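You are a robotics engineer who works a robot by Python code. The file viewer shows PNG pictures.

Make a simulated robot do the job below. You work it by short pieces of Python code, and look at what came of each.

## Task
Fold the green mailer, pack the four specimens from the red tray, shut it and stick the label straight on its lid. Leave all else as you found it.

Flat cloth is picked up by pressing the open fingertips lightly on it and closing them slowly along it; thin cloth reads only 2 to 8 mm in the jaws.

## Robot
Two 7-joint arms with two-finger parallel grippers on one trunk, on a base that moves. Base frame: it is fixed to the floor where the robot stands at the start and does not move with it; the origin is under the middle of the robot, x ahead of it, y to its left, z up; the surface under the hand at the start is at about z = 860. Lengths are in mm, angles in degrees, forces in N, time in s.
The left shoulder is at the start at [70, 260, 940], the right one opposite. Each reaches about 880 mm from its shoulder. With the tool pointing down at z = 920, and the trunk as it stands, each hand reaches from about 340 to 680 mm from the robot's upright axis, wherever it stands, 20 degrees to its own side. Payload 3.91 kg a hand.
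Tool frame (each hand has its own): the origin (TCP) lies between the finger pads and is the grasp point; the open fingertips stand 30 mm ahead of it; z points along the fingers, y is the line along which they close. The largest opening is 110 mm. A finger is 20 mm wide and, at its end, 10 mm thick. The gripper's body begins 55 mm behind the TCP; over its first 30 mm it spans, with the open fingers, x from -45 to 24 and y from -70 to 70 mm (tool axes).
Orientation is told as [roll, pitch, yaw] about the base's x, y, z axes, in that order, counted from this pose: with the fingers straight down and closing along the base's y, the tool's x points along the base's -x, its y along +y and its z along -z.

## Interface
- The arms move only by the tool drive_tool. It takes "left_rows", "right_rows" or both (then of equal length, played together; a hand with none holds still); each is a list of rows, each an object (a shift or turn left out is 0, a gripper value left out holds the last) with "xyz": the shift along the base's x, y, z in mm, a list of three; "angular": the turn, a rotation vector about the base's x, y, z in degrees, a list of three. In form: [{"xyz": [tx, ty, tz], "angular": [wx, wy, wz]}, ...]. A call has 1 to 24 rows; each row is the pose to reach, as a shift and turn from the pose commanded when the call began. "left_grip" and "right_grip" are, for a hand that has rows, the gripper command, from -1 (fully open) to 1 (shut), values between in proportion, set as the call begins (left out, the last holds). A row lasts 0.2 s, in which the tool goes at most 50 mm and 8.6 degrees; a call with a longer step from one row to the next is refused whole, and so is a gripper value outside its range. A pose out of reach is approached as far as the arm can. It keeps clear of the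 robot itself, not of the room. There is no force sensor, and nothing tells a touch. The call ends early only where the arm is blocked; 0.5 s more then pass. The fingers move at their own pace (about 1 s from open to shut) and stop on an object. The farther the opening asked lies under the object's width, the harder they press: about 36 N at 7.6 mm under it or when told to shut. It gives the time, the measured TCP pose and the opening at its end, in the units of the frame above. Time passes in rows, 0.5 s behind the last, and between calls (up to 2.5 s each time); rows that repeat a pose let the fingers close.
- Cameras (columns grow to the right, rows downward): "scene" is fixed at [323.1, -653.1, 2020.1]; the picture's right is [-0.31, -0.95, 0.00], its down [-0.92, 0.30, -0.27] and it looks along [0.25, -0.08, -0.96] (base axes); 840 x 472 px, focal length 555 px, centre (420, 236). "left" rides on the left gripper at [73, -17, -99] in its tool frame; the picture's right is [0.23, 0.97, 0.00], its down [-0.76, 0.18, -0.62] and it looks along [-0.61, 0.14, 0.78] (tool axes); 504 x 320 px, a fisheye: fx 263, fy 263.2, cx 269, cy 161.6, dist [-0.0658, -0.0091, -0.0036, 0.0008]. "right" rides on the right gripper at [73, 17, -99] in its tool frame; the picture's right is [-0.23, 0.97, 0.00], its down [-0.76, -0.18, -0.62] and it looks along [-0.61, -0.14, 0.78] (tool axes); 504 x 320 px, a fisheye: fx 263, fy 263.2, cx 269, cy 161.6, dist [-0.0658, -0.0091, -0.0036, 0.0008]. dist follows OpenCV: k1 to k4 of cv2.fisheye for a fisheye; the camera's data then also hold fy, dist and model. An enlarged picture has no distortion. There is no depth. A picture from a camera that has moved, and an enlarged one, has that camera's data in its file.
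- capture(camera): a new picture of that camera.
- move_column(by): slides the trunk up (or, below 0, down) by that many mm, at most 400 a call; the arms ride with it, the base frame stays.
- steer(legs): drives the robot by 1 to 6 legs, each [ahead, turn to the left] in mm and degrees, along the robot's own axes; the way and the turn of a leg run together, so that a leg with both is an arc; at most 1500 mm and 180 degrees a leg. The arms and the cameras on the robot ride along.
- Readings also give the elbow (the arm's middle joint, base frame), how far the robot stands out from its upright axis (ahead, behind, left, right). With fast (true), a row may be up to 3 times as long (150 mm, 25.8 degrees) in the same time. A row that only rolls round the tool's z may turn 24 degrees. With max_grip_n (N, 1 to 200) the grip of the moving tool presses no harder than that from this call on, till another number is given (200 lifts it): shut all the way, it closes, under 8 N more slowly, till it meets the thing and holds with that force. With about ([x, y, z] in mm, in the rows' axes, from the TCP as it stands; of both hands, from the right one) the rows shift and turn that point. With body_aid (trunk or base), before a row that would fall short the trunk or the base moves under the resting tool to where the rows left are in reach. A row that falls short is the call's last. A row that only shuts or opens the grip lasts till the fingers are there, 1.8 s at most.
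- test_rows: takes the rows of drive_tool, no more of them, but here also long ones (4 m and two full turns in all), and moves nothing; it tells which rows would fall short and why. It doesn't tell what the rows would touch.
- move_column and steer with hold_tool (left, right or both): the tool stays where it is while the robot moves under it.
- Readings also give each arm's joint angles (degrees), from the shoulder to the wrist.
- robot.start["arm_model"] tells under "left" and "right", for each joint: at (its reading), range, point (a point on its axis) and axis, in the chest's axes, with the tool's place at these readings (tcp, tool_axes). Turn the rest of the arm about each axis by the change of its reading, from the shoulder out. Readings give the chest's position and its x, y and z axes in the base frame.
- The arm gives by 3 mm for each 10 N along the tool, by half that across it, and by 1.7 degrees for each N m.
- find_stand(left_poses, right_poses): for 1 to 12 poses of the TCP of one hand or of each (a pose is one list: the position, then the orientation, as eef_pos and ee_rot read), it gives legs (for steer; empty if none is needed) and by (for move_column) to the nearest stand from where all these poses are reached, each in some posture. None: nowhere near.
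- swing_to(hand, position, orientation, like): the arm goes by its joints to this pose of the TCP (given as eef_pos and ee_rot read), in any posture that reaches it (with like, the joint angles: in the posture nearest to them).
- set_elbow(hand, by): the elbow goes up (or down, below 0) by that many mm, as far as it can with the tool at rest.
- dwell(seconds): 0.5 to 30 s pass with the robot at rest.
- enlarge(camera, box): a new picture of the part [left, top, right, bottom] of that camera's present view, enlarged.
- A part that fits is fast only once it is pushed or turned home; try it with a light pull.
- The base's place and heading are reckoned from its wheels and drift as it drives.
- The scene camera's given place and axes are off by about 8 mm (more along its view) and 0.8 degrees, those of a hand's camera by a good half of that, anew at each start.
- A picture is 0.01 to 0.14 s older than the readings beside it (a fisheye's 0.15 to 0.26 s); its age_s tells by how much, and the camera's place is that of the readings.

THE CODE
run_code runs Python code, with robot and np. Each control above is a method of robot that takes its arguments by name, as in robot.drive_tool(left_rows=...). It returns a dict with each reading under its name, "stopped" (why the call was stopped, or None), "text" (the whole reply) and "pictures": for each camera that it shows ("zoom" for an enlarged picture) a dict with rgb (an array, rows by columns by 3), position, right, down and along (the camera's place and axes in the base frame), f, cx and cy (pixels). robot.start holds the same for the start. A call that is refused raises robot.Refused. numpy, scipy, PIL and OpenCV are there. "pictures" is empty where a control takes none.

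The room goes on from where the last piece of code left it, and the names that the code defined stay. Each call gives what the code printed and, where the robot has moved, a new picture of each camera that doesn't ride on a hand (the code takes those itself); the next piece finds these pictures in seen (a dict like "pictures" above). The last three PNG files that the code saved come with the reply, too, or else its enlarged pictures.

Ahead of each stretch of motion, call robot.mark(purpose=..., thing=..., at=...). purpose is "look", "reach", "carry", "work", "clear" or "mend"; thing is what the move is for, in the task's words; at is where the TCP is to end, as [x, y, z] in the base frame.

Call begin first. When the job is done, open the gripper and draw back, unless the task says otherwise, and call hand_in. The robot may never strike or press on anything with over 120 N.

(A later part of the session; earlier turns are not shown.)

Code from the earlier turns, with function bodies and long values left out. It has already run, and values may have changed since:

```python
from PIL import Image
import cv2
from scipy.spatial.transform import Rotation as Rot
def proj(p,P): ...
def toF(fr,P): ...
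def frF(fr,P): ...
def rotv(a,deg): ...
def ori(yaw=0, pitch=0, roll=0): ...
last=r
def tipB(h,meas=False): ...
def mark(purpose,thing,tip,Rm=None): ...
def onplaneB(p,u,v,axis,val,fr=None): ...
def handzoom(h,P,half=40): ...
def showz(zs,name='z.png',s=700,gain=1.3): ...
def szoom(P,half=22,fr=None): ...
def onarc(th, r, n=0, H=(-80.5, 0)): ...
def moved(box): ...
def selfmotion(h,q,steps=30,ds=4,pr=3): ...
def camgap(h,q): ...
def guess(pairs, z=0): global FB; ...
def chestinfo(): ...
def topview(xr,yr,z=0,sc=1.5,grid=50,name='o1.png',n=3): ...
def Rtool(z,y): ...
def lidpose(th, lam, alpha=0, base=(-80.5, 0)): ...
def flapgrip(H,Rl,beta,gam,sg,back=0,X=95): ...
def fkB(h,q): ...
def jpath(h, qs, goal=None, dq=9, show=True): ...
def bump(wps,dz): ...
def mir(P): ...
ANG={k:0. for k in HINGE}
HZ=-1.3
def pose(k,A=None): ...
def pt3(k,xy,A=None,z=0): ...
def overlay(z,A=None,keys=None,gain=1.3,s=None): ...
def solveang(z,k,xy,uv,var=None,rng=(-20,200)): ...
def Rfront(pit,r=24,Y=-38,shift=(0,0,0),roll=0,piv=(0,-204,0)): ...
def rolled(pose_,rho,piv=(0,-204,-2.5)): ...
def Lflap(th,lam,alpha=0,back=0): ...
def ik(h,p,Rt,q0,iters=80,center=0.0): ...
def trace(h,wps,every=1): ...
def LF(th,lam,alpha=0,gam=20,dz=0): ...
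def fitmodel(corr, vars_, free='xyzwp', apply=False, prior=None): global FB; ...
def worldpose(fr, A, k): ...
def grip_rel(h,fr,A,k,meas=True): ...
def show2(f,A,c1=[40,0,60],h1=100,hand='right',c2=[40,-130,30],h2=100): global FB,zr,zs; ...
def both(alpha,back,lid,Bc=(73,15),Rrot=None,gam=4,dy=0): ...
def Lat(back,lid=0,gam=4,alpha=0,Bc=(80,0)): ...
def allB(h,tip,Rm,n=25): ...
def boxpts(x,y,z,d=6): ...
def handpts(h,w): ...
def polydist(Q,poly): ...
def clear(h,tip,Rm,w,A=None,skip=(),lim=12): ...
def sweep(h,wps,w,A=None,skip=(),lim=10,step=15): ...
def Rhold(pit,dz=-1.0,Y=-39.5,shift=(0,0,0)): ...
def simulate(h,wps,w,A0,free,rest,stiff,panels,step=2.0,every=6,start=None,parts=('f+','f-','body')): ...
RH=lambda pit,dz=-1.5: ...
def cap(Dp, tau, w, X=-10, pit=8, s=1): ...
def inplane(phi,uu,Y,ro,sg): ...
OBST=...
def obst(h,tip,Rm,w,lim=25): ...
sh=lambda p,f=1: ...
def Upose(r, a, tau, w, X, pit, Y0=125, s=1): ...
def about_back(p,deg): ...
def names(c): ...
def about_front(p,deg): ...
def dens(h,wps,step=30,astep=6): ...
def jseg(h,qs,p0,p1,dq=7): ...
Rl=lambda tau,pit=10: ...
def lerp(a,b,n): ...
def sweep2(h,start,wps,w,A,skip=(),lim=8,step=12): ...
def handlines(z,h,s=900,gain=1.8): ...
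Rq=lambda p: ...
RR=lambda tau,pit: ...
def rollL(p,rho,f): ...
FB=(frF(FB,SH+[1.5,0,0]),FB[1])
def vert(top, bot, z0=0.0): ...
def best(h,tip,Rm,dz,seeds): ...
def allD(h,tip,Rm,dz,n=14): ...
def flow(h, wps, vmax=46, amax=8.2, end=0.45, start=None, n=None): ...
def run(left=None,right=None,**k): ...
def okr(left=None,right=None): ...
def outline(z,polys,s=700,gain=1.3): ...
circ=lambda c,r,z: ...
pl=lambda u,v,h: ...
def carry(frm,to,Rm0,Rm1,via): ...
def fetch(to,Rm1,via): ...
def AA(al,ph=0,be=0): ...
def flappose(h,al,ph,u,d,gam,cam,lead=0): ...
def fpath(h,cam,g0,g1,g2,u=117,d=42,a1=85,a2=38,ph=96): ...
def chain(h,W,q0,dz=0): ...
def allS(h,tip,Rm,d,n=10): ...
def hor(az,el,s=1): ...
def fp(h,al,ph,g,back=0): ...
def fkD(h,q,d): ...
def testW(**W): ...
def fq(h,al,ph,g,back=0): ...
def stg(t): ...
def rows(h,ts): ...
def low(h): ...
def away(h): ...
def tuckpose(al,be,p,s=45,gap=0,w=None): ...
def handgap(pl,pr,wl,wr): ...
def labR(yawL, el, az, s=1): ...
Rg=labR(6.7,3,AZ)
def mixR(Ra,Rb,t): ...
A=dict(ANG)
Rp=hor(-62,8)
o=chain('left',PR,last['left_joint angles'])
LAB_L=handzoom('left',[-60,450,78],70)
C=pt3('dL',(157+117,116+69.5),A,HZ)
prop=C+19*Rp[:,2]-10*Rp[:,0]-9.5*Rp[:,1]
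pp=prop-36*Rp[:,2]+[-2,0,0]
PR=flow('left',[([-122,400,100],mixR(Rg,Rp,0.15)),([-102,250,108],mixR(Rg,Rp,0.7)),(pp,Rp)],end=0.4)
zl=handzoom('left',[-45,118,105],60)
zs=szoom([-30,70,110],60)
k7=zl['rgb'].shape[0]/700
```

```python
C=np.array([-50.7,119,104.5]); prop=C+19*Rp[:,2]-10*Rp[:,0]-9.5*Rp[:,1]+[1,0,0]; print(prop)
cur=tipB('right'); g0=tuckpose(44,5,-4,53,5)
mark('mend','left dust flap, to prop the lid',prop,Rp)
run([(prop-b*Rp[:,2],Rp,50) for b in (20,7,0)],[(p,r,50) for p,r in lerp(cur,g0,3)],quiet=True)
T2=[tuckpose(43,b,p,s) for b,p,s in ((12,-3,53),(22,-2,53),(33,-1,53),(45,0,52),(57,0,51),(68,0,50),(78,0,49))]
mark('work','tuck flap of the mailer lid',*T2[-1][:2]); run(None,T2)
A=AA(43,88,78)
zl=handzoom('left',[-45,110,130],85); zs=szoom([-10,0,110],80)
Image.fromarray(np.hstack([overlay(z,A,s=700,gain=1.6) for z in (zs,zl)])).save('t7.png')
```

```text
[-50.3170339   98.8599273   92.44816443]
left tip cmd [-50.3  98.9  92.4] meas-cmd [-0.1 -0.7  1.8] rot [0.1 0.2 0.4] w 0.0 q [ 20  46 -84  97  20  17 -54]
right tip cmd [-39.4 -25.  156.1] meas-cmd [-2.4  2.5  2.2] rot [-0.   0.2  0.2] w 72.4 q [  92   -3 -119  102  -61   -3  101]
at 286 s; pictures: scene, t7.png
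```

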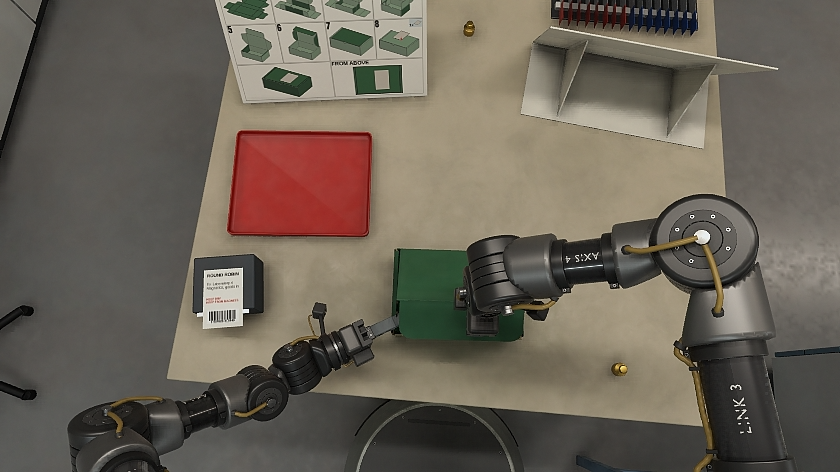

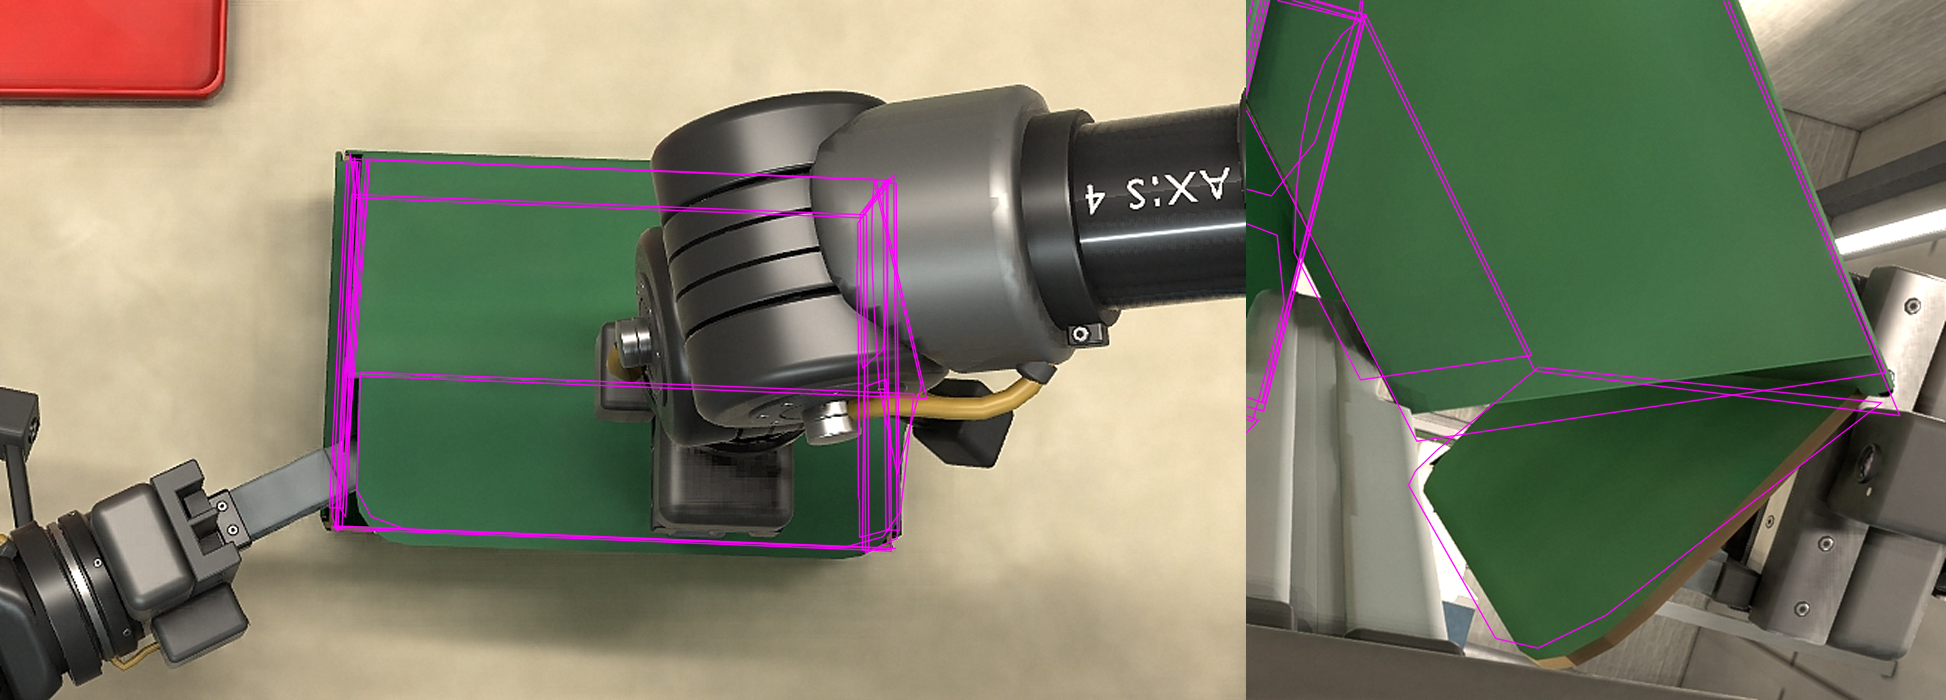

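```python
ANG.update(AA(42,88,68)); ANG['back']=86; ANG['lid']=52; k7=zl['rgb'].shape[0]/700; ks7=zs['rgb'].shape[0]/700
corr=[(zl,k7,'dL',(284,183),(167,413)),(zl,k7,'lid',(308,116),(622,357)),(zl,k7,'tuck',(314.5,111),(620,392)),(zl,k7,'tuck',(386,90),(300,663)),(zl,k7,'tuck',(386,-90),(178,492)),
(zs,ks7,'lid',(157,116),(362,153)),(zs,ks7,'tuck',(386,90),(402,543)),(zs,ks7,'tuck',(386,-90),(838,558)),(zs,ks7,'lid',(314,116),(357,372))]
fr,A=fitmodel(corr,['lid','tuck','back'],free='x'); print('alpha',180-A['back']-A['lid'])
fr,A=fitmodel(corr,['lid','tuck','back'],free=''); print('alpha',180-A['back']-A['lid'])
p,Rm=tipB('right',True); Rk,t=pose('tuck',A); print(((p-[36,0,0]-t)@Rk))
zr=handzoom('right',[-40,0,150],110)
Image.fromarray(np.hstack([overlay(z,A,s=600,gain=1.6) for z in (zs,zl,zr)])).save('t8.png')
```

```text
{'x': -7.6, 'lid': 56.4, 'tuck': 67.4, 'back': 81.4} res [0.6 0.3 0.2 1.5 1.6 2.4 1.8 4.2 3.6]
alpha 42.1413807980706
{'lid': 50.9, 'tuck': 67.7, 'back': 87.1} res [0.4 0.4 0.3 1.5 1.6 2.4 1.8 4.2 3.6]
alpha 42.00247230882194
[ 3.64566935e+02 -2.25309641e+01 -2.09629858e-01]
at 286 s; pictures: none, as the robot has not moved
```

View /workdir/runs/start0/t8.png

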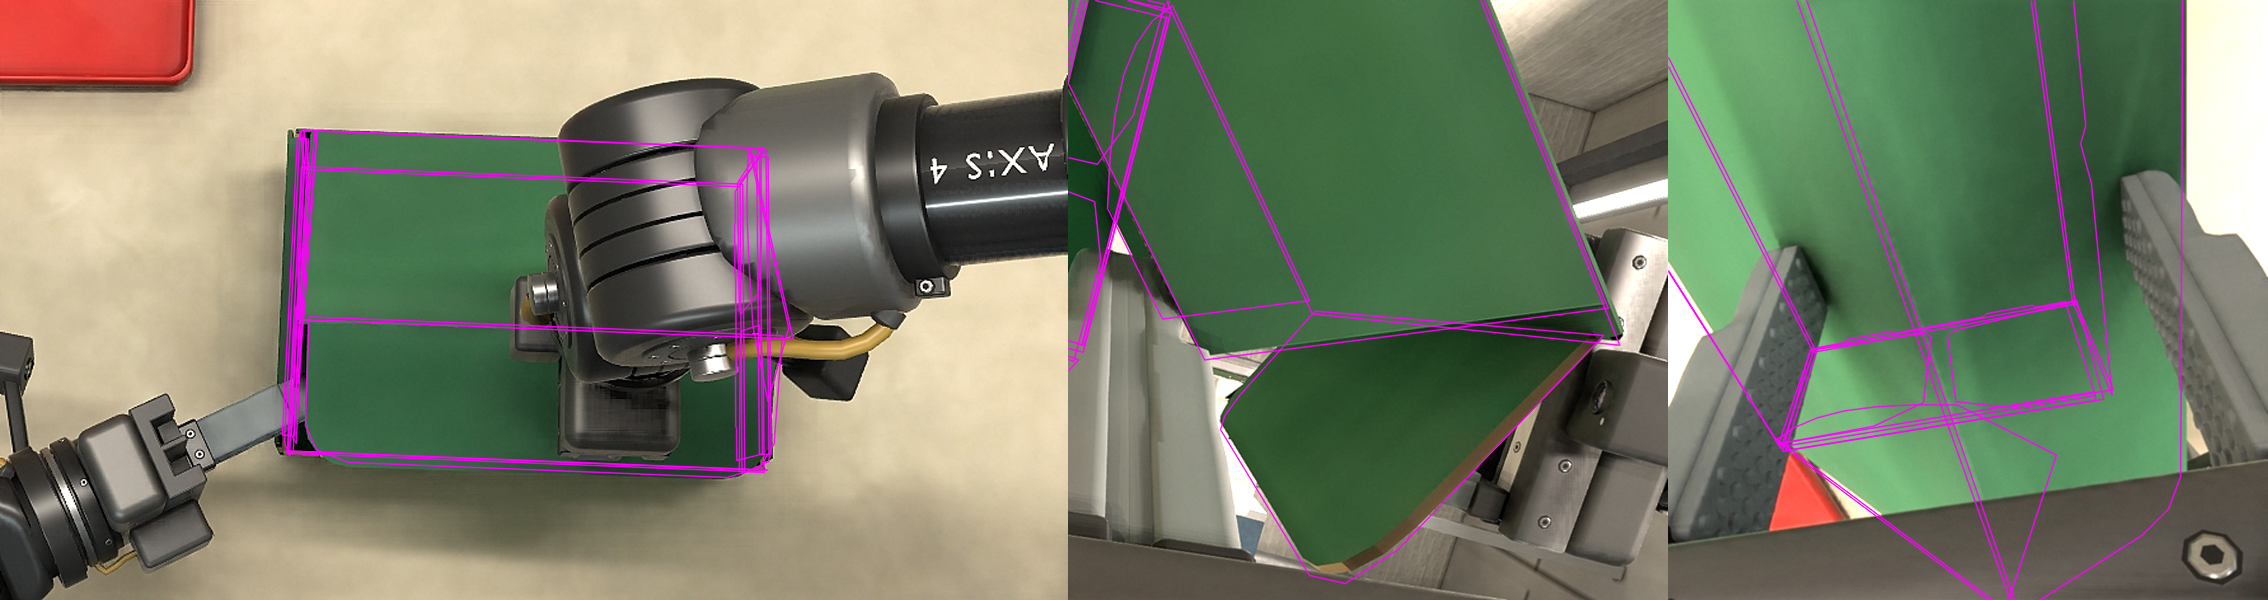

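```python
ANG.update(A); ANG['back']=86; OFR=np.array([2.3,0,-2.0])
def tq(al,be,pp_=45,s=49):
    p,Rm,_=tuckpose(al,be,pp_-al,s); return (p+OFR,Rm,50)
T3=[tq(42,73,44),tq(42,81,45),tq(41,89,45),tq(39.5,96,45),tq(37,101,45),tq(34,103,44.5),tq(31,103,44),tq(29,103,44)]
print(tipB('right')[0],[t[0].round().tolist() for t in T3])
watch=prop-48*Rp[:,2]+[-3,0,0]
LB=[(prop-b*Rp[:,2]+[-b/16,0,0],Rp,50) for b in (14,34,48)]
if okr(LB,T3):
    mark('work','tuck flap of the mailer lid',*T3[-1][:2]); run(LB,T3)
A=AA(29,88,103)
zl=handzoom('left',[-55,100,110],85); zs=szoom([-10,0,110],80)
Image.fromarray(np.hstack([overlay(z,A,s=700,gain=1.6) for z in (zs,zl)])).save('t9.png')
```

```text
[-39.40036431 -25.         156.07146206] [[-36.0, -25.0, 156.0], [-32.0, -25.0, 151.0], [-29.0, -25.0, 144.0], [-26.0, -25.0, 137.0], [-25.0, -25.0, 130.0], [-26.0, -25.0, 123.0], [-29.0, -25.0, 117.0], [-30.0, -25.0, 112.0]]
8 rows; every row is in reach
left tip cmd [-75.6 140.8  99.1] meas-cmd [ 1.  -2.3  0.1] rot [0.1 0.2 0.4] w 0.0 q [ 17  52 -84 100  22  21 -55]
right tip cmd [-30.1 -25.  112.4] meas-cmd [-1.5  1.2  1.9] rot [-0.2  0.1  0.1] w 72.3 q [  87   -7 -125  104  -61  -25  108]
at 289 s; pictures: scene, t9.png
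```

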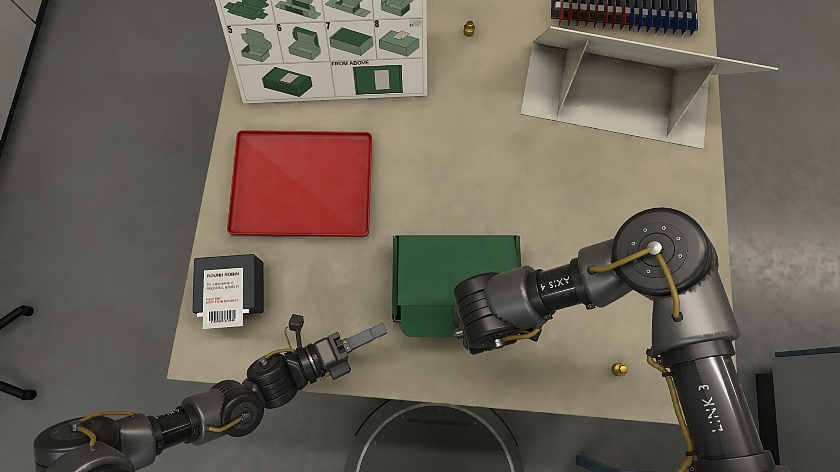

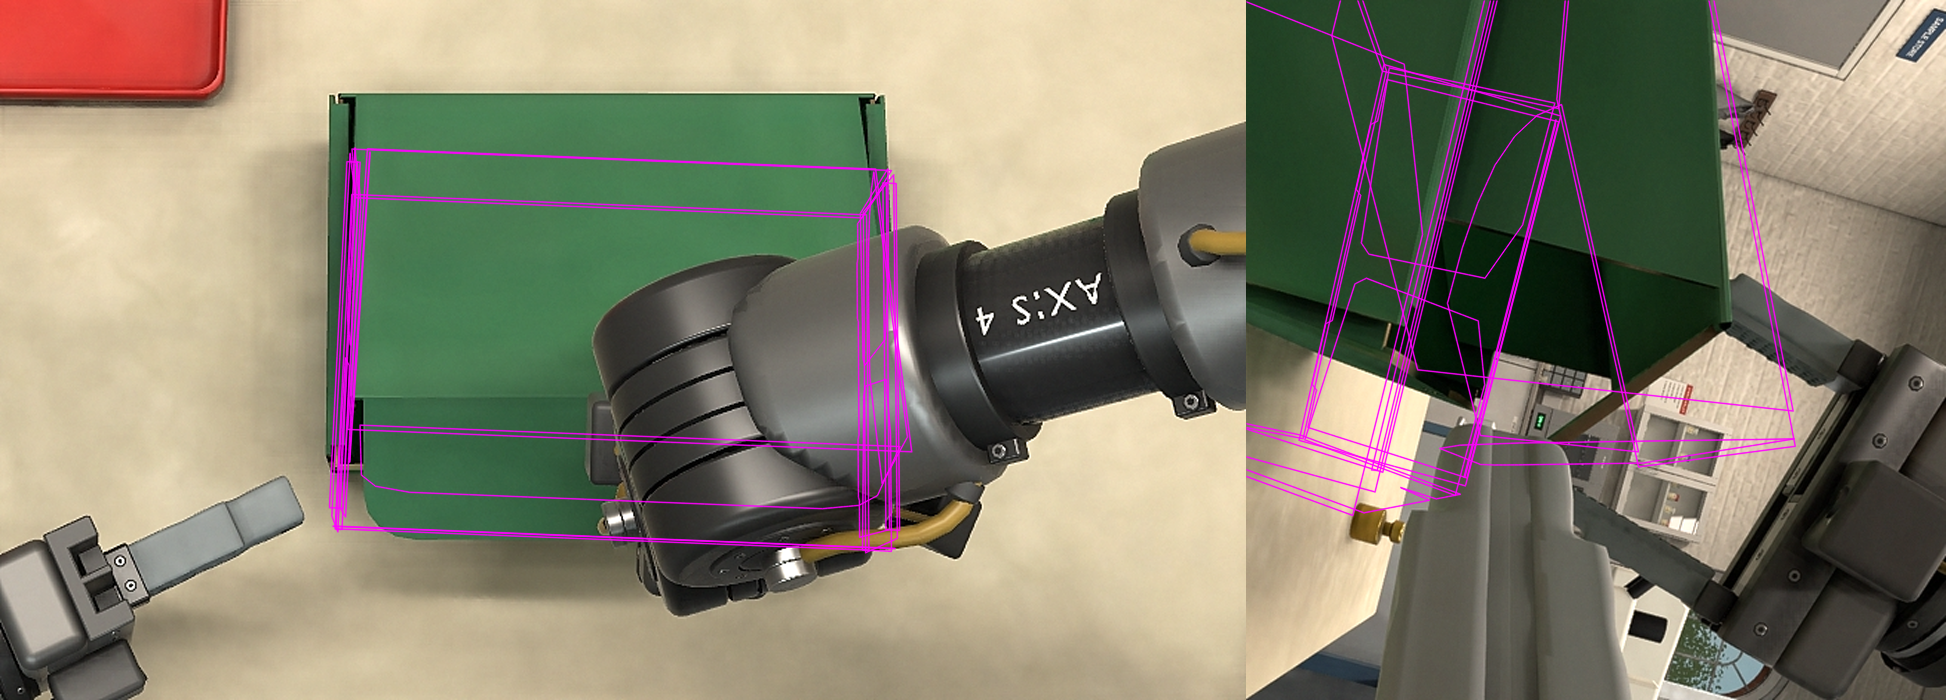

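```python
FB_old=FB; k7=zl['rgb'].shape[0]/700; ks7=zs['rgb'].shape[0]/700
zr=handzoom('right',[-20,0,130],110); zs2=szoom([30,110,80],45); showz([zs2,zr,zl],'t10.png',700,1.7)
ANG.update(back=85,front=85); ANG.update(AA(29,88,65))
corr=[(zl,k7,'lid',(308,116),(472,289)),(zl,k7,'tuck',(314.5,111),(478,326)),
(zs,ks7,'lid',(157,116),(357,96)),(zs,ks7,'lid',(157,-116),(859,96)),(zs,ks7,'tuck',(386,90),(408,538)),(zs,ks7,'lid',(314,116),(354,397))]
FB=(frF(FB,[30,0,0]),FB[1]); fr,A=fitmodel(corr,['lid','tuck'],free='xyw',apply=True); print('alpha',180-A['back']-A['lid'])
print(toF(FB_old,FB[0]))
Image.fromarray(np.hstack([overlay(z,A,s=600,gain=1.6) for z in (zs,zl,zr)])).save('t11.png')
```

```text
{'x': -1.8, 'y': 3.3, 'w': 2.3, 'lid': 73.9, 'tuck': 59.6} res [0.5 0.4 0.6 0.6 1.3 2. ]
alpha 21.121570095669327
[28.19214982  3.25923071  0.        ]
at 289 s; pictures: none, as the robot has not moved
```

View /workdir/runs/start0/t11.png

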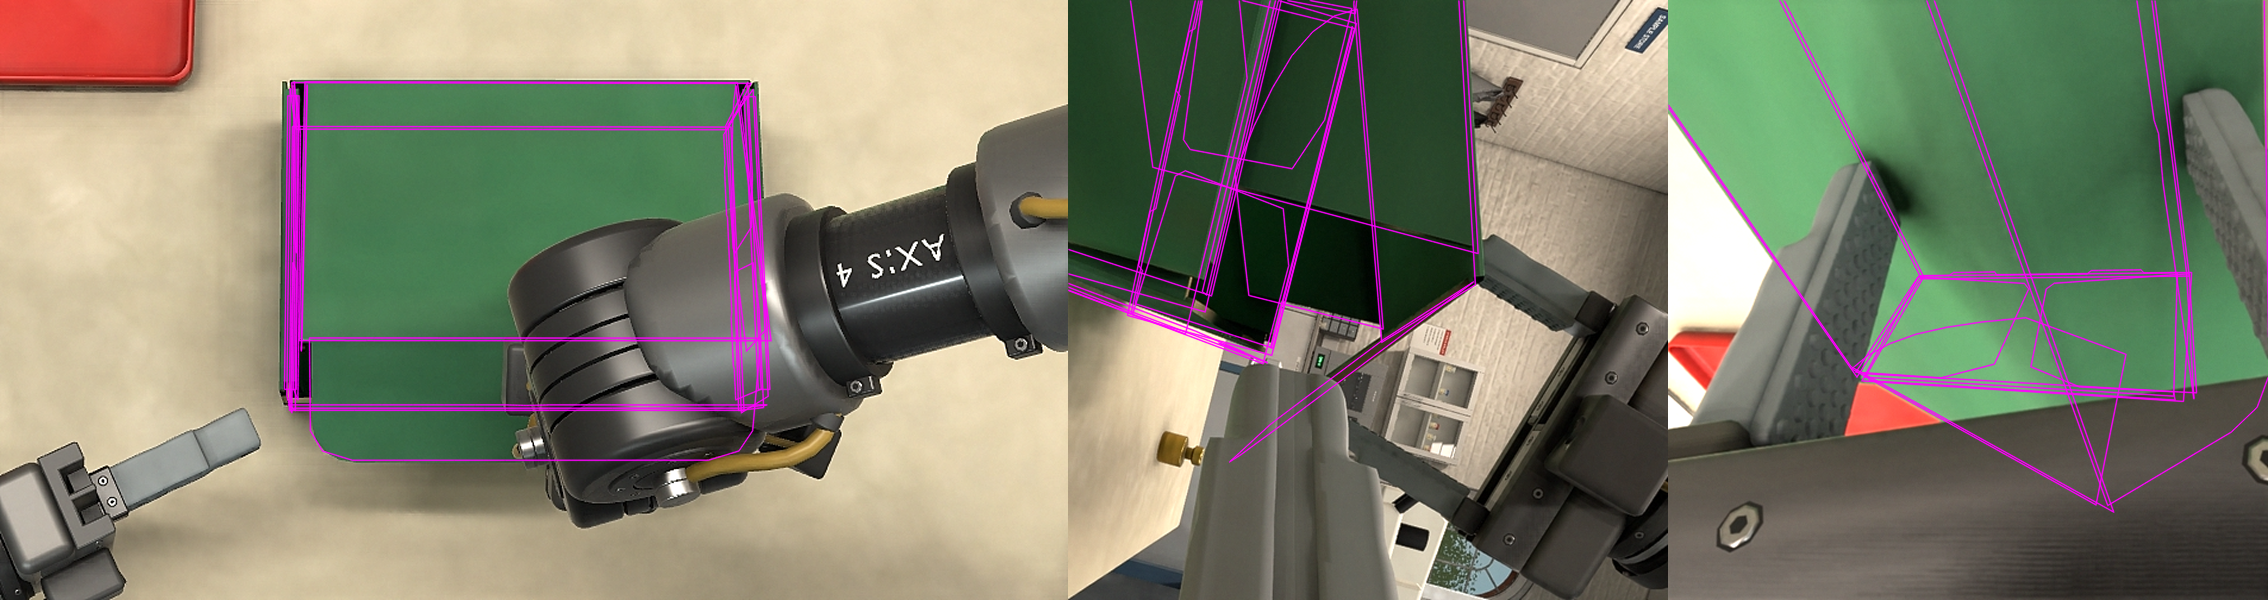

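```python
SH=toF(FB,FB_old[0]); print(SH)
def pads(h='right'):
    p,Rm=tipB(h,True); w=last[h+'_width']; y=Rm[:,1]*np.sign(Rm[0,1]); return p-y*w/2,p+y*w/2
F_,R_c=pads(); Rk,t=pose('tuck',ANG); Rl,tl=pose('lid',ANG); print(F_,R_c,(F_-t)@Rk-[314.5,0,HZ],(R_c-tl)@Rl-[314.5,0,HZ])
za=handzoom('left',[-65,0,115],32); zb=handzoom('left',[-70,115,105],45)
ims=[]
for z in (za,zb):
    im=overlay(z,ANG,keys=['lid','tuck','front','dL'],s=800,gain=1.8); f=800/z['rgb'].shape[0]
    for P_ in (F_+[0,10,0],R_c+[0,10,0]): cv2.circle(im,tuple((proj(z,frF(FB,P_))*f).astype(int)),4,(255,255,0),-1)
    ims.append(im)
Image.fromarray(np.hstack(ims)).save('t12.png')
```

```text
[-28.29861025  -2.14675439   0.        ]
[-95.73249605 -23.38598135 105.0136004 ] [-25.91179155 -25.98391749 123.60418809] [ 44.70171831 -23.38598135  -0.88484902] [-35.07568293 -25.98391749  -4.37581335]
at 289 s; pictures: t12.png
```

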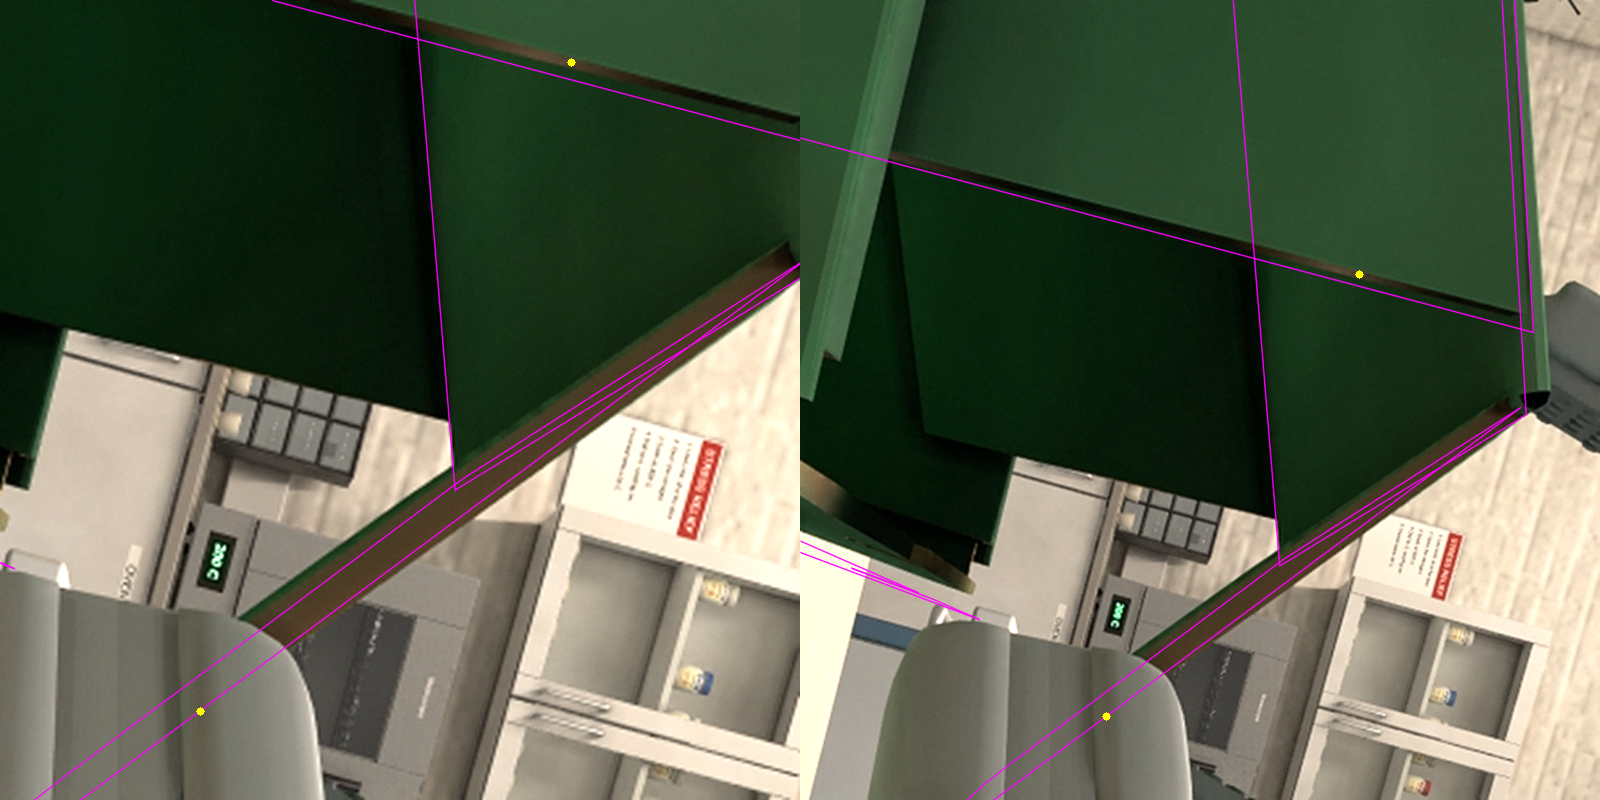

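View /workdir/runs/start0/t12.png

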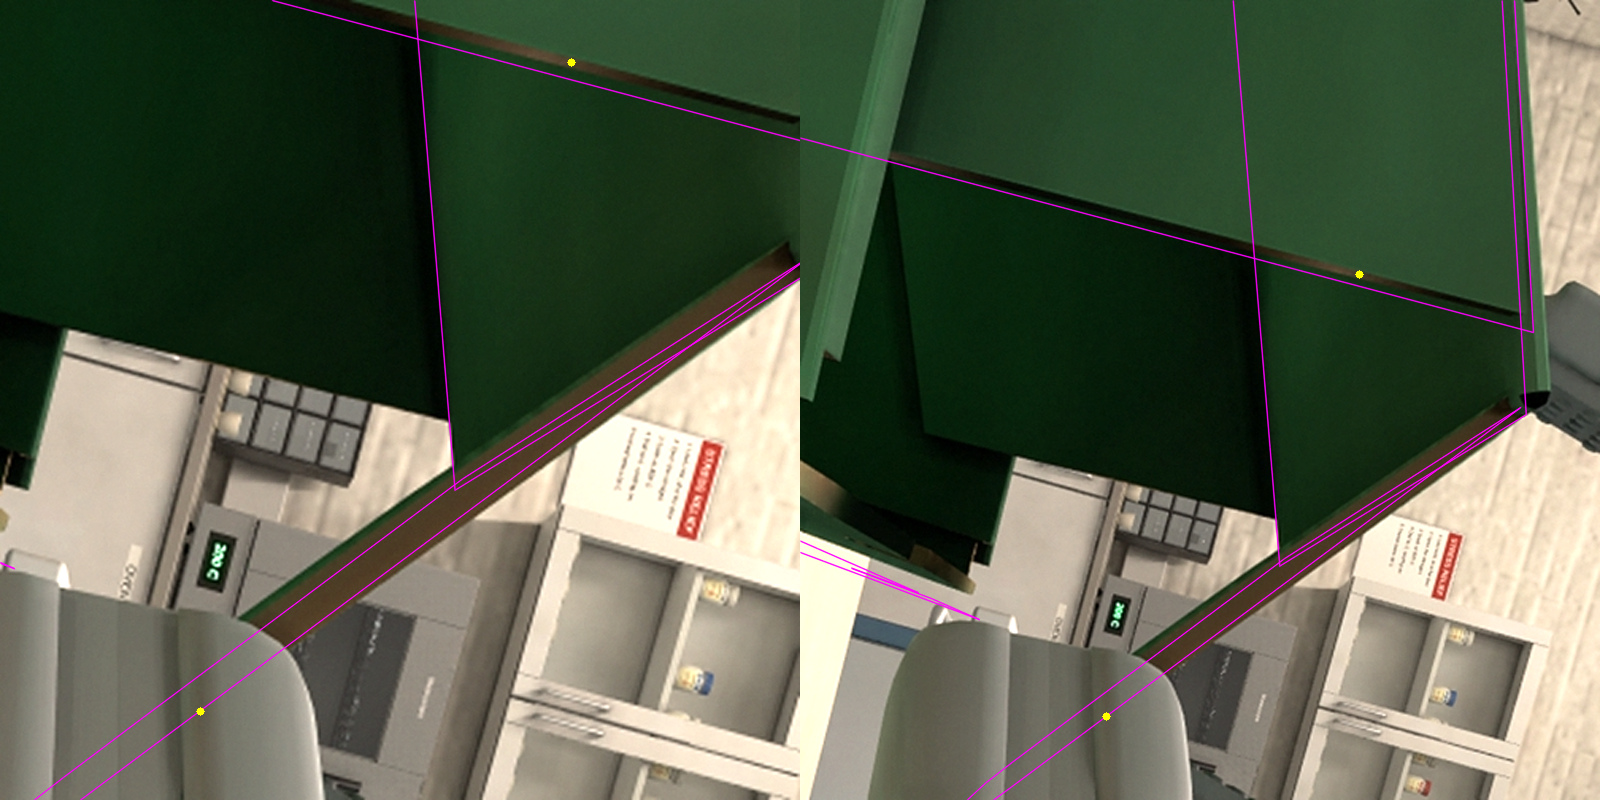

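```python
k8=zb['rgb'].shape[0]/800
print('front wall top',[onplaneB(zb,u*k8,v*k8,2,76).round(1).tolist() for u,v in ((165,585),(20,495),(40,530))])
for k in OBST: OBST[k]=(np.array(OBST[k][0])+[SH[0],SH[1],0],np.array(OBST[k][1])+[SH[0],SH[1],0])
Fl=(F_-t)@Rk; Rl_=(R_c-tl)@Rl+[0,0,1.5]; OFR=tipB('right')[0]-tipB('right',True)[0]; print(OFR)
def sq(al,be):
    A=AA(al,88,be); Rk,t=pose('tuck',A); Rl,tl=pose('lid',A); f=Rk@Fl+t; r=Rl@Rl_+tl; v=r-f
    p=np.degrees(np.arctan2(v[2],v[0])); return ((f+r)/2+OFR,ori(90-2.3,p,0),50),np.hypot(v[0],v[2]),p
S1=[(21.1,60),(21.3,64),(21.8,69),(22.5,74),(24,78),(26,81),(28,83)]
for s in S1+[(30,88),(30,96),(29,102),(24,102),(20,98)]:
    w_,d,p=sq(*s); print(s,w_[0].round(1),round(d,1),round(p,1),'tip',pt3('tuck',(386,0),AA(s[0],88,s[1]),HZ).round(),best('right',w_[0],w_[1],0,[last['right_joint angles']]))
print(tipB('right')[0], np.degrees(Rot.from_matrix(sq(21.1,60)[0][1]@tipB('right')[1].T).as_rotvec()))
```

```text
front wall top [[-81.5, -64.6, 76.0], [-81.8, 112.7, 76.0], [-83.6, 96.5, 76.0]]
[ 1.49867517 -1.25878003 -1.8649561 ]
(21.1, 60) [-59.5 -25.9 111.6] 71.3 14.2 tip [-116.    0.   87.] ([85, -4, -122, 103, -63, -26, 105], 19, 0)
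(21.3, 64) [-58.4 -25.9 110.9] 70.0 16.3 tip [-113.    0.   84.] ([85, -5, -123, 104, -64, -29, 107], 18, 0)
(21.8, 69) [-56.7 -25.9 110.8] 68.2 18.7 tip [-108.    0.   81.] ([84, -5, -123, 105, -65, -32, 109], 18, 0)
(22.5, 74) [-54.8 -25.9 111.2] 66.4 20.9 tip [-103.    0.   80.] ([84, -6, -124, 106, -66, -34, 111], 17, 0)
(24, 78) [-52.6 -25.9 114. ] 64.8 21.7 tip [-99.   0.  82.] ([84, -6, -124, 106, -66, -35, 111], 17, 0)
(26, 81) [-50.1 -25.9 118.1] 63.6 21.5 tip [-96.   0.  86.] ([85, -6, -124, 106, -66, -34, 111], 17, 0)
(28, 83) [-47.9 -25.9 122.5] 62.7 20.7 tip [-93.   0.  91.] ([86, -6, -123, 106, -65, -32, 110], 17, 0)
(30, 88) [-44.5 -25.9 126. ] 60.5 21.7 tip [-88.   0.  94.] ([86, -6, -123, 106, -66, -33, 111], 17, 0)
(30, 96) [-41.8 -25.9 124.5] 56.8 26.6 tip [-79.   0.  89.] ([86, -8, -125, 107, -68, -39, 116], 15, 0)
(29, 102) [-40.5 -25.9 121.4] 53.8 31.3 tip [-72.   0.  83.] ([84, -10, -128, 108, -71, -44, 121], 13, 0)
(24, 102) [-44.1 -25.9 110. ] 53.8 36.3 tip [-72.   0.  70.] ([81, -14, -131, 107, -76, -51, 129], 8, 0)
(20, 98) [-47.9 -25.9 101. ] 55.8 37.8 tip [-76.   0.  59.] ([79, -15, -133, 106, -78, -53, 131], 6, 0)
[-59.32346863 -25.94372946 112.44393814] [0.59537403 0.8254201  0.03036954]
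at 289 s; pictures: none, as the robot has not moved
```

```python
ANG['front']=88.5
Q1=[sq(*s)[0] for s in S1]
mark('mend','tuck flap of the mailer lid',*Q1[-1][:2]); run(None,Q1,rw=59.5,force=14)
A=AA(28,88,83)
zl=handzoom('left',[-65,115,105],60); zs=szoom([-10,0,110],80); zr=handzoom('right',[-50,-20,120],90)
Image.fromarray(np.hstack([overlay(z,A,keys=['lid','tuck','front','dL','back'],s=600,gain=1.6) for z in (zs,zl,zr)])).save('t13.png')
```

```text
left tip cmd [-98.3 141.6  99.1] meas-cmd [ 1.3 -2.2 -0. ] rot [0.1 0.2 0.4] w 0.0 q [ 17  52 -84 100  22  21 -55]
right tip cmd [-47.9 -25.9 122.5] meas-cmd [-0.3  2.4  0.9] rot [-0.   0.3  0.3] w 59.7 q [  86   -6 -124  106  -65  -32  110]
at 291 s; pictures: scene
```

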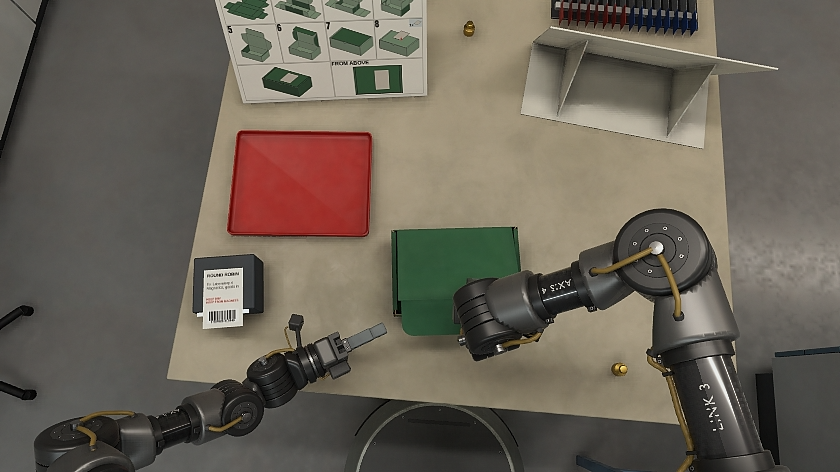

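View /workdir/runs/start0/t13.png

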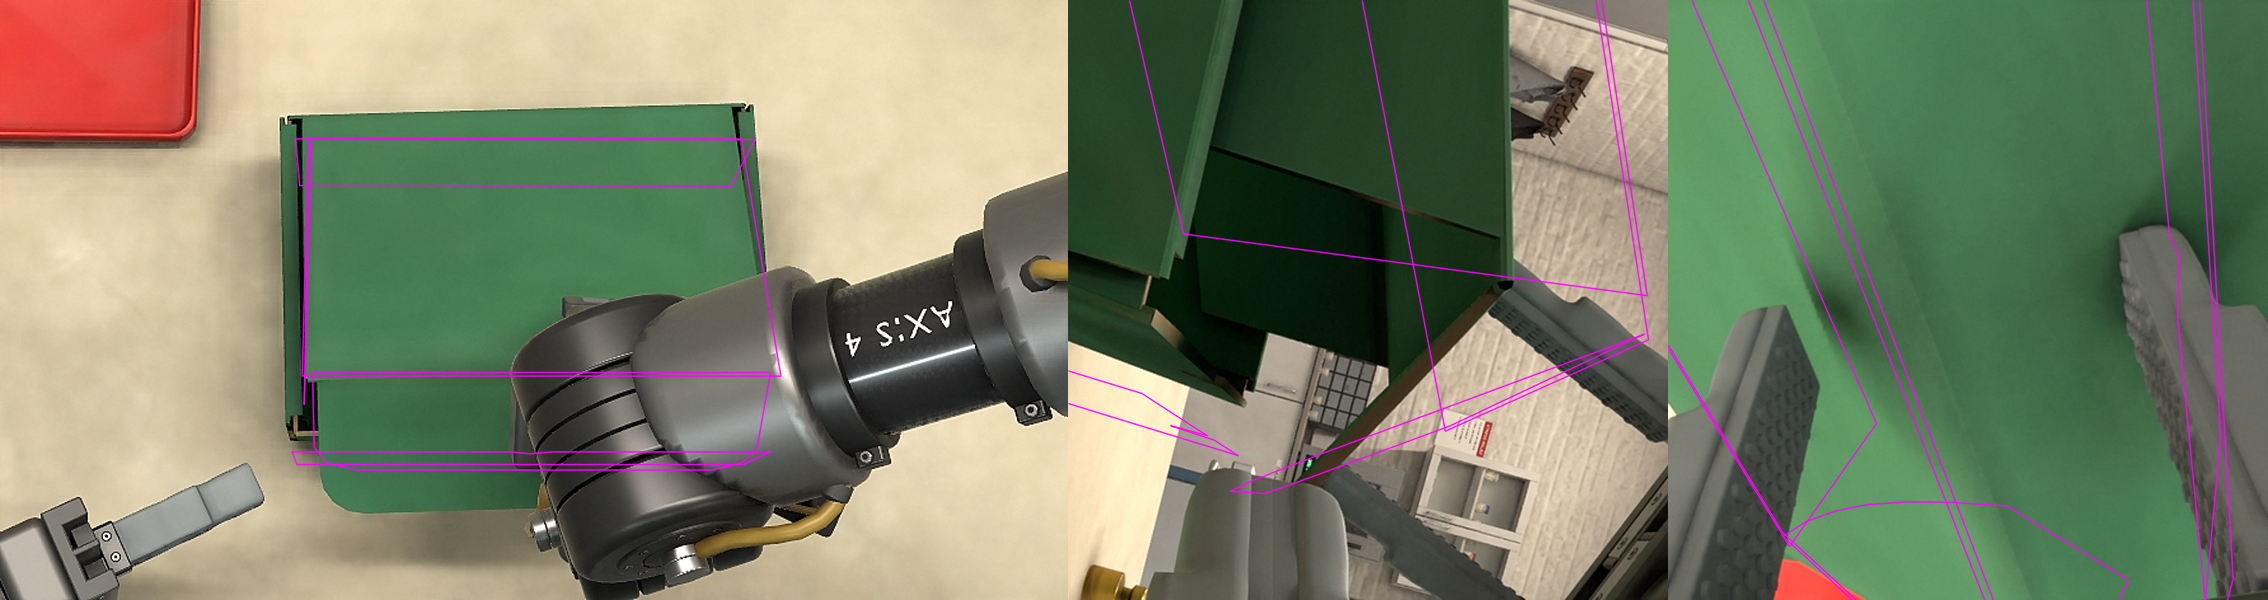

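```python
FB_old=FB; k6=zl['rgb'].shape[0]/600; ks6=zs['rgb'].shape[0]/600
ANG.update(AA(20,88,52))
corr=[(zl,k6,'lid',(308,116),(433,238)),(zl,k6,'tuck',(314.5,111),(432,287)),(zl,k6,'dR',(308,-116),(312,367)),
(zs,ks6,'lid',(157,116),(303,118)),(zs,ks6,'lid',(157,-116),(733,107)),(zs,ks6,'tuck',(386,90),(360,513)),(zs,ks6,'lid',(314,116),(309,379))]
FB=(frF(FB,[15,0,0]),FB[1]); fr,A=fitmodel(corr[:2]+corr[3:],['lid','tuck'],free='xyw',apply=True); print('alpha',180-A['back']-A['lid'])
SH=toF(FB,FB_old[0]); print(SH)
def shiftobst(F0):
    for k in OBST:
        a,b=np.array(OBST[k][0],float),np.array(OBST[k][1],float); c=toF(FB,frF(F0,(a+b)/2)); OBST[k]=(c-(b-a)/2,c+(b-a)/2)
shiftobst(FB_old)
F_,R_c=pads(); Rk,t=pose('tuck',ANG); Rl,tl=pose('lid',ANG); print(F_,R_c,(F_-t)@Rk-[314.5,0,HZ],(R_c-tl)@Rl-[314.5,0,HZ])
print('front wall top',[onplaneB(zl,u*k6,v*k6,2,76).round(1).tolist() for u,v in ((90,310),(105,335),(178,402))],[onplaneB(zs,u*ks6,v*ks6,2,76).round(1).tolist() for u,v in ((305,431),(305,436))])
Image.fromarray(np.hstack([overlay(z,A,keys=['lid','tuck','front','dL','back','bL'],s=700,gain=1.6) for z in (zs,zl)])).save('t14.png')
```

```text
{'x': -0.4, 'y': 0.9, 'w': 1.6, 'lid': 76.3, 'tuck': 45.3} res [0.3 0.  0.2 0.3 0.7 1.7]
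alpha 18.701888192199434
[-14.63803881  -0.47390092   0.        ]
[-91.40389969 -20.83822719 112.9804198 ] [-35.56830101 -24.51444712 133.78814258] [ 31.65653363 -20.83822719  -1.41318316] [-22.95751102 -24.51444712 -16.09046234]
front wall top [[-80.5, 126.0, 76.0], [-81.7, 106.3, 76.0], [-80.7, -94.8, 76.0]] [[-81.9, 117.9, 76.0], [-84.4, 118.0, 76.0]]
at 291 s; pictures: t14.png
```

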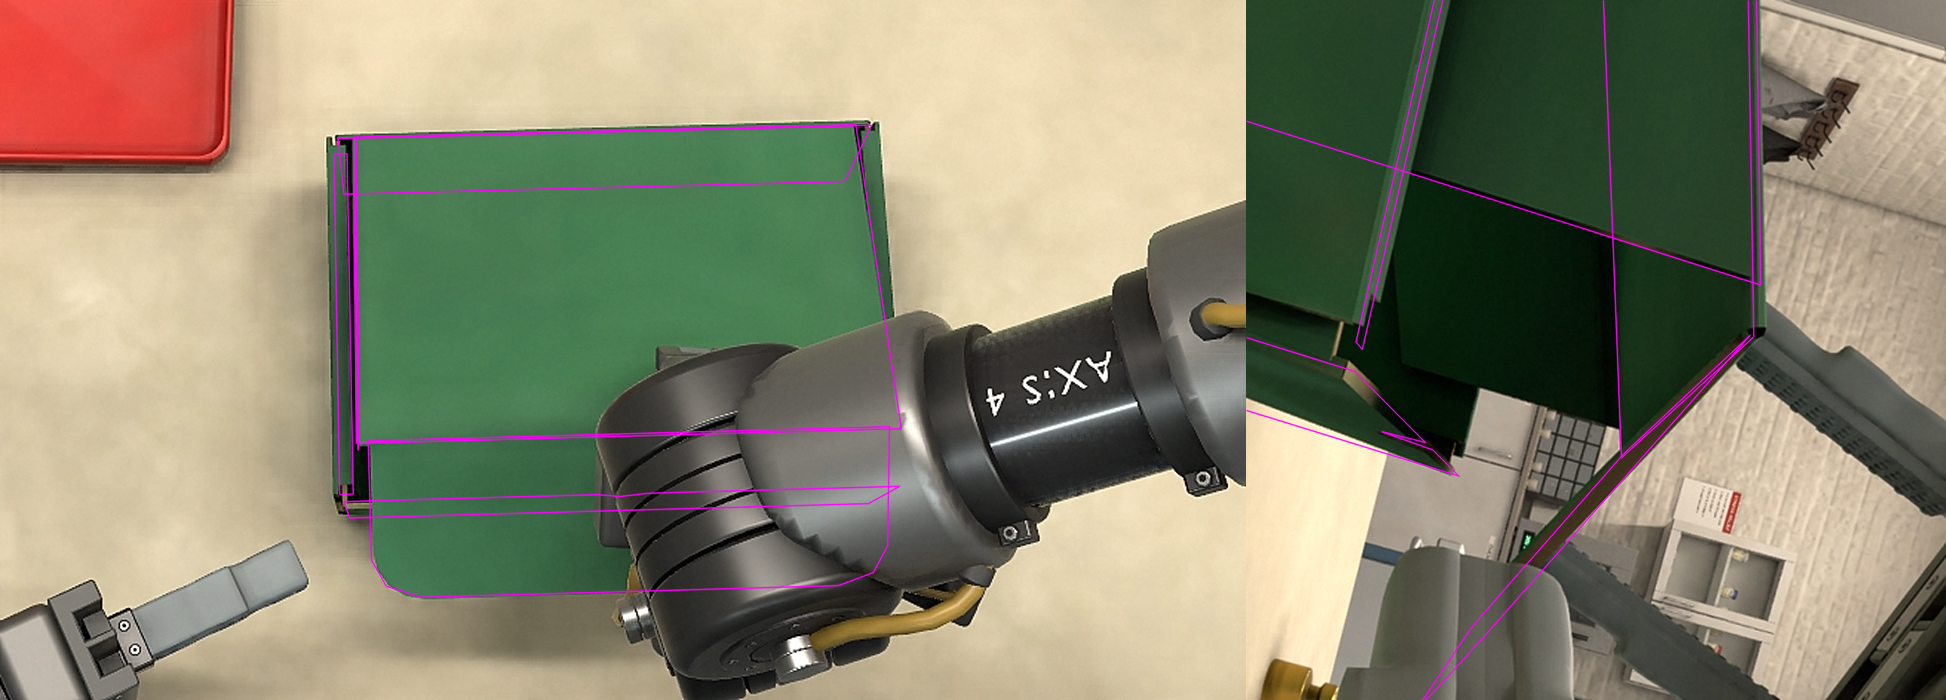

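View /workdir/runs/start0/t14.png

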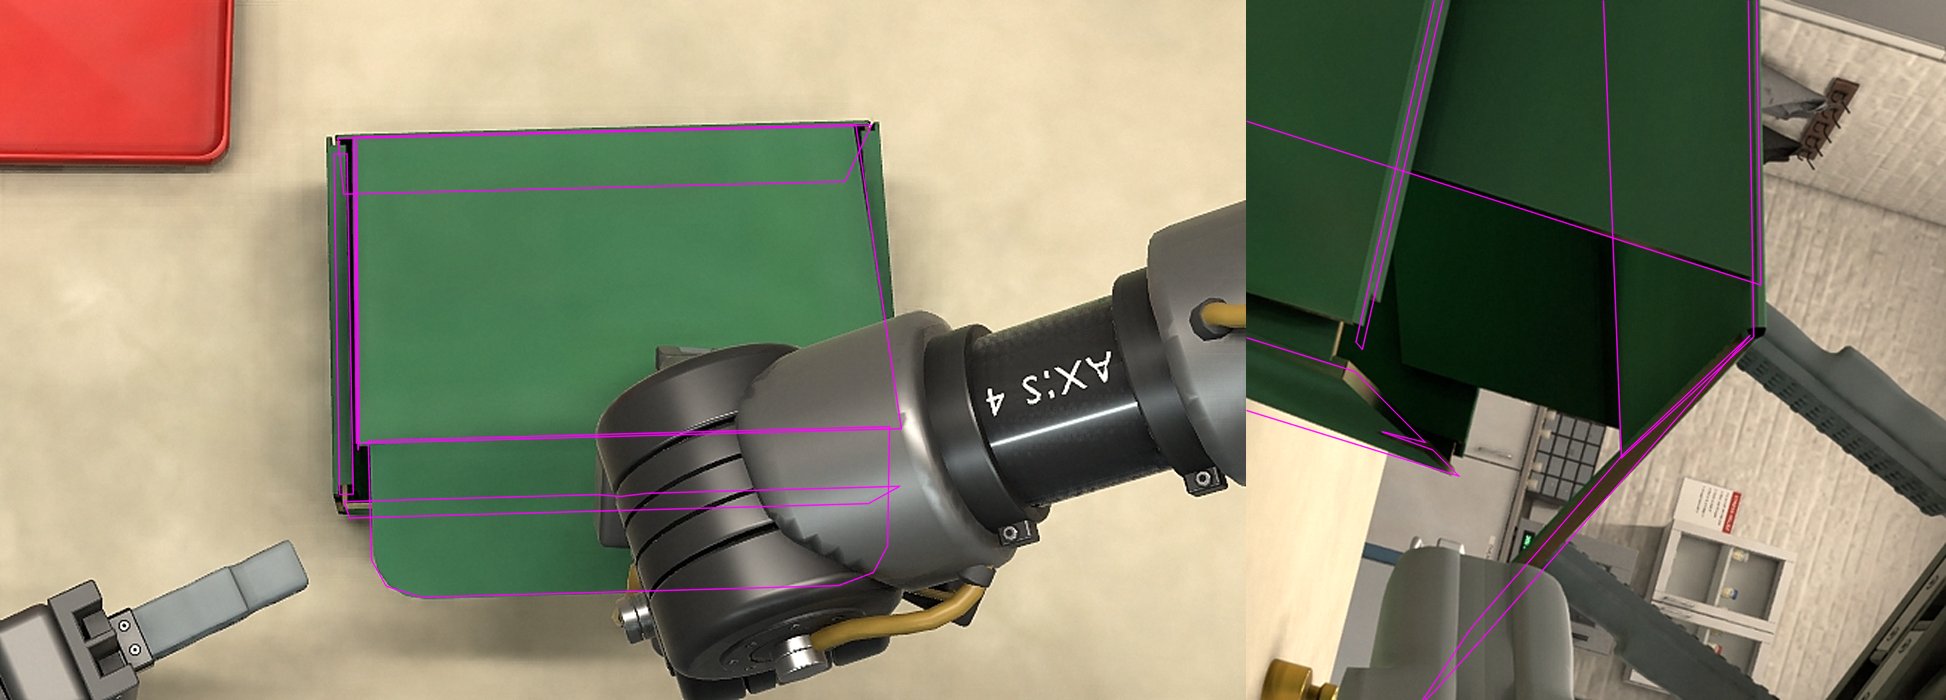

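```python
A=dict(ANG); Rb=hor(-90,56); blk=np.array([99.5,-16,50.])
cl=tipB('left'); print(cl[0])
BW=flow('left',[([-70,172,150],mixR(cl[1],Rb,0.25)),([30,150,170],mixR(cl[1],Rb,0.6)),([104,60,135],mixR(cl[1],Rb,0.95)),([106,8,85],Rb),(blk+[1.5,0,0],Rb)],end=0.35)
print(len(BW)); sweep2('left',cl,BW,0,A,(),9,step=10)
o=chain('left',BW,last['left_joint angles']); print([round(x[2]) for x in o],o[-1][0].round(),[fkB('left',x[0])[2][3].round().tolist() for x in o[::4]])
print([handgap(x,tipB('right'),0,60) for x in BW]); print(clear('left',blk,Rb,0,AA(30,88,100),(),20))
okr(BW)
```

```text
[-109.01219469  143.74287386   99.12847327]
11
   [105.   8.  84.] {'f-:back': 7.9, 'f-:lid': 8.4}
   [105.   1.  75.] {'f+:back': 6.7, 'f+:lid': 7.6, 'f-:back': 6.7, 'f-:lid': 7.6}
   [104.  -6.  66.] {'f+:back': 6.1, 'f+:lid': 7.0, 'f-:back': 6.1, 'f-:lid': 7.0}
   [101. -16.  50.] {'f+:back': 3.0, 'f+:lid': 3.9, 'f-:back': 3.0, 'f-:lid': 3.9, 'body:lid': 6.5}
[37, 33, 35, 40, 47, 45, 40, 38, 39, 35, 32] [ 64.   9. -96.  49. -42.  12. -46.] [[-287.0, 582.0, 367.0], [-149.0, 525.0, 432.0], [-60.0, 328.0, 426.0]]
[147, 151, 149, 152, 160, 156, 143, 125, 111, 95, 87]
{'f+:back': 1.5, 'f+:lid': 2.1, 'f-:back': 1.5, 'f-:lid': 2.1, 'body:back': 11.5, 'body:lid': 3.1}
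11 rows; every row is in reach
at 291 s; pictures: scene
```

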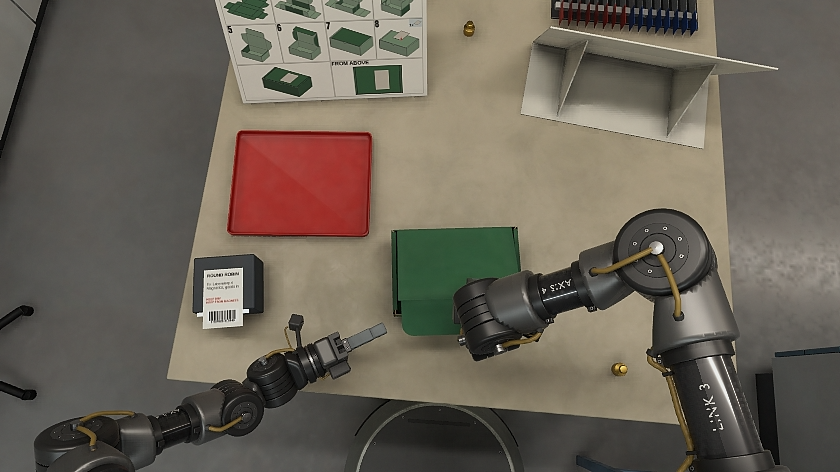

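```python
Rb=hor(-90,60); blk=np.array([98.3,-14,60.])
BW=flow('left',[([-70,172,150],mixR(cl[1],Rb,0.25)),([30,150,170],mixR(cl[1],Rb,0.6)),([104,55,140],mixR(cl[1],Rb,0.95)),([105,2,88],Rb),(blk,Rb)],end=0.35)
print(clear('left',blk,Rb,0,AA(31,88,100),(),20))
Fl=(F_-t)@Rk; cr=tipB('right'); WR_=last['right_width']; OFR=cr[0]-tipB('right',True)[0]; YAWR=90-3.9
def one(al,be,p,load=0):
    Rk,t=pose('tuck',AA(al,88,be)); f=Rk@Fl+t; Rm=ori(YAWR,p,0); Rm=rotv([0,0,1],-3.9)@ori(90,p,0); y=Rm[:,1]*np.sign(Rm[0,1])
    return (f+y*WR_/2+OFR+[load,0,0],Rm,50)
print(one(18.7,45.3,20.5)[0],cr[0],np.degrees(Rot.from_matrix(one(18.7,45.3,20.5)[1]@cr[1].T).as_rotvec()))
if okr(BW):
    mark('mend','mailer, to back it against sliding',blk,Rb); run(BW,quiet=True)
    Q2=[one(19,54,20,0.7),one(19.5,63,19,1.5),one(20,71,18,2.2),one(21.5,77,17,2.6),one(24,81,15,2.8)]
    mark('work','tuck flap of the mailer lid',*Q2[-1][:2]); run(None,Q2,force=200,rw=WR_)
A=AA(24,88,81)
zs=szoom([-10,0,110],80); zr=handzoom('right',[-60,0,110],110); zl=handzoom('left',[60,0,90],90)
Image.fromarray(np.hstack([overlay(z,A,keys=['lid','tuck','front','dL','back'],s=600,gain=1.6) for z in (zs,zr,zl)])).save('t15.png')
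```

```text
{'f+:back': 0.4, 'f+:lid': 0.9, 'f-:back': 0.3, 'f-:lid': 0.9, 'body:lid': 16.5}
[-63.24650831 -25.14676713 122.52694748] [-63.21431089 -25.08319237 122.46489749] [-0.79851996  0.24443078 -0.16177959]
11 rows; every row is in reach
left tip cmd [ 98.3 -14.   60. ] meas-cmd [1.7 0.  1.2] rot [-0.3 -0.2  0.1] w 0.0 q [ 66   9 -96  51 -46   8 -43]
right tip cmd [-43.8 -25.2 120.5] meas-cmd [-4.7  2.   0.5] rot [0.  0.6 0.2] w 60.4 q [  87   -4 -122  100  -62  -22  101]
at 295 s; pictures: scene
```

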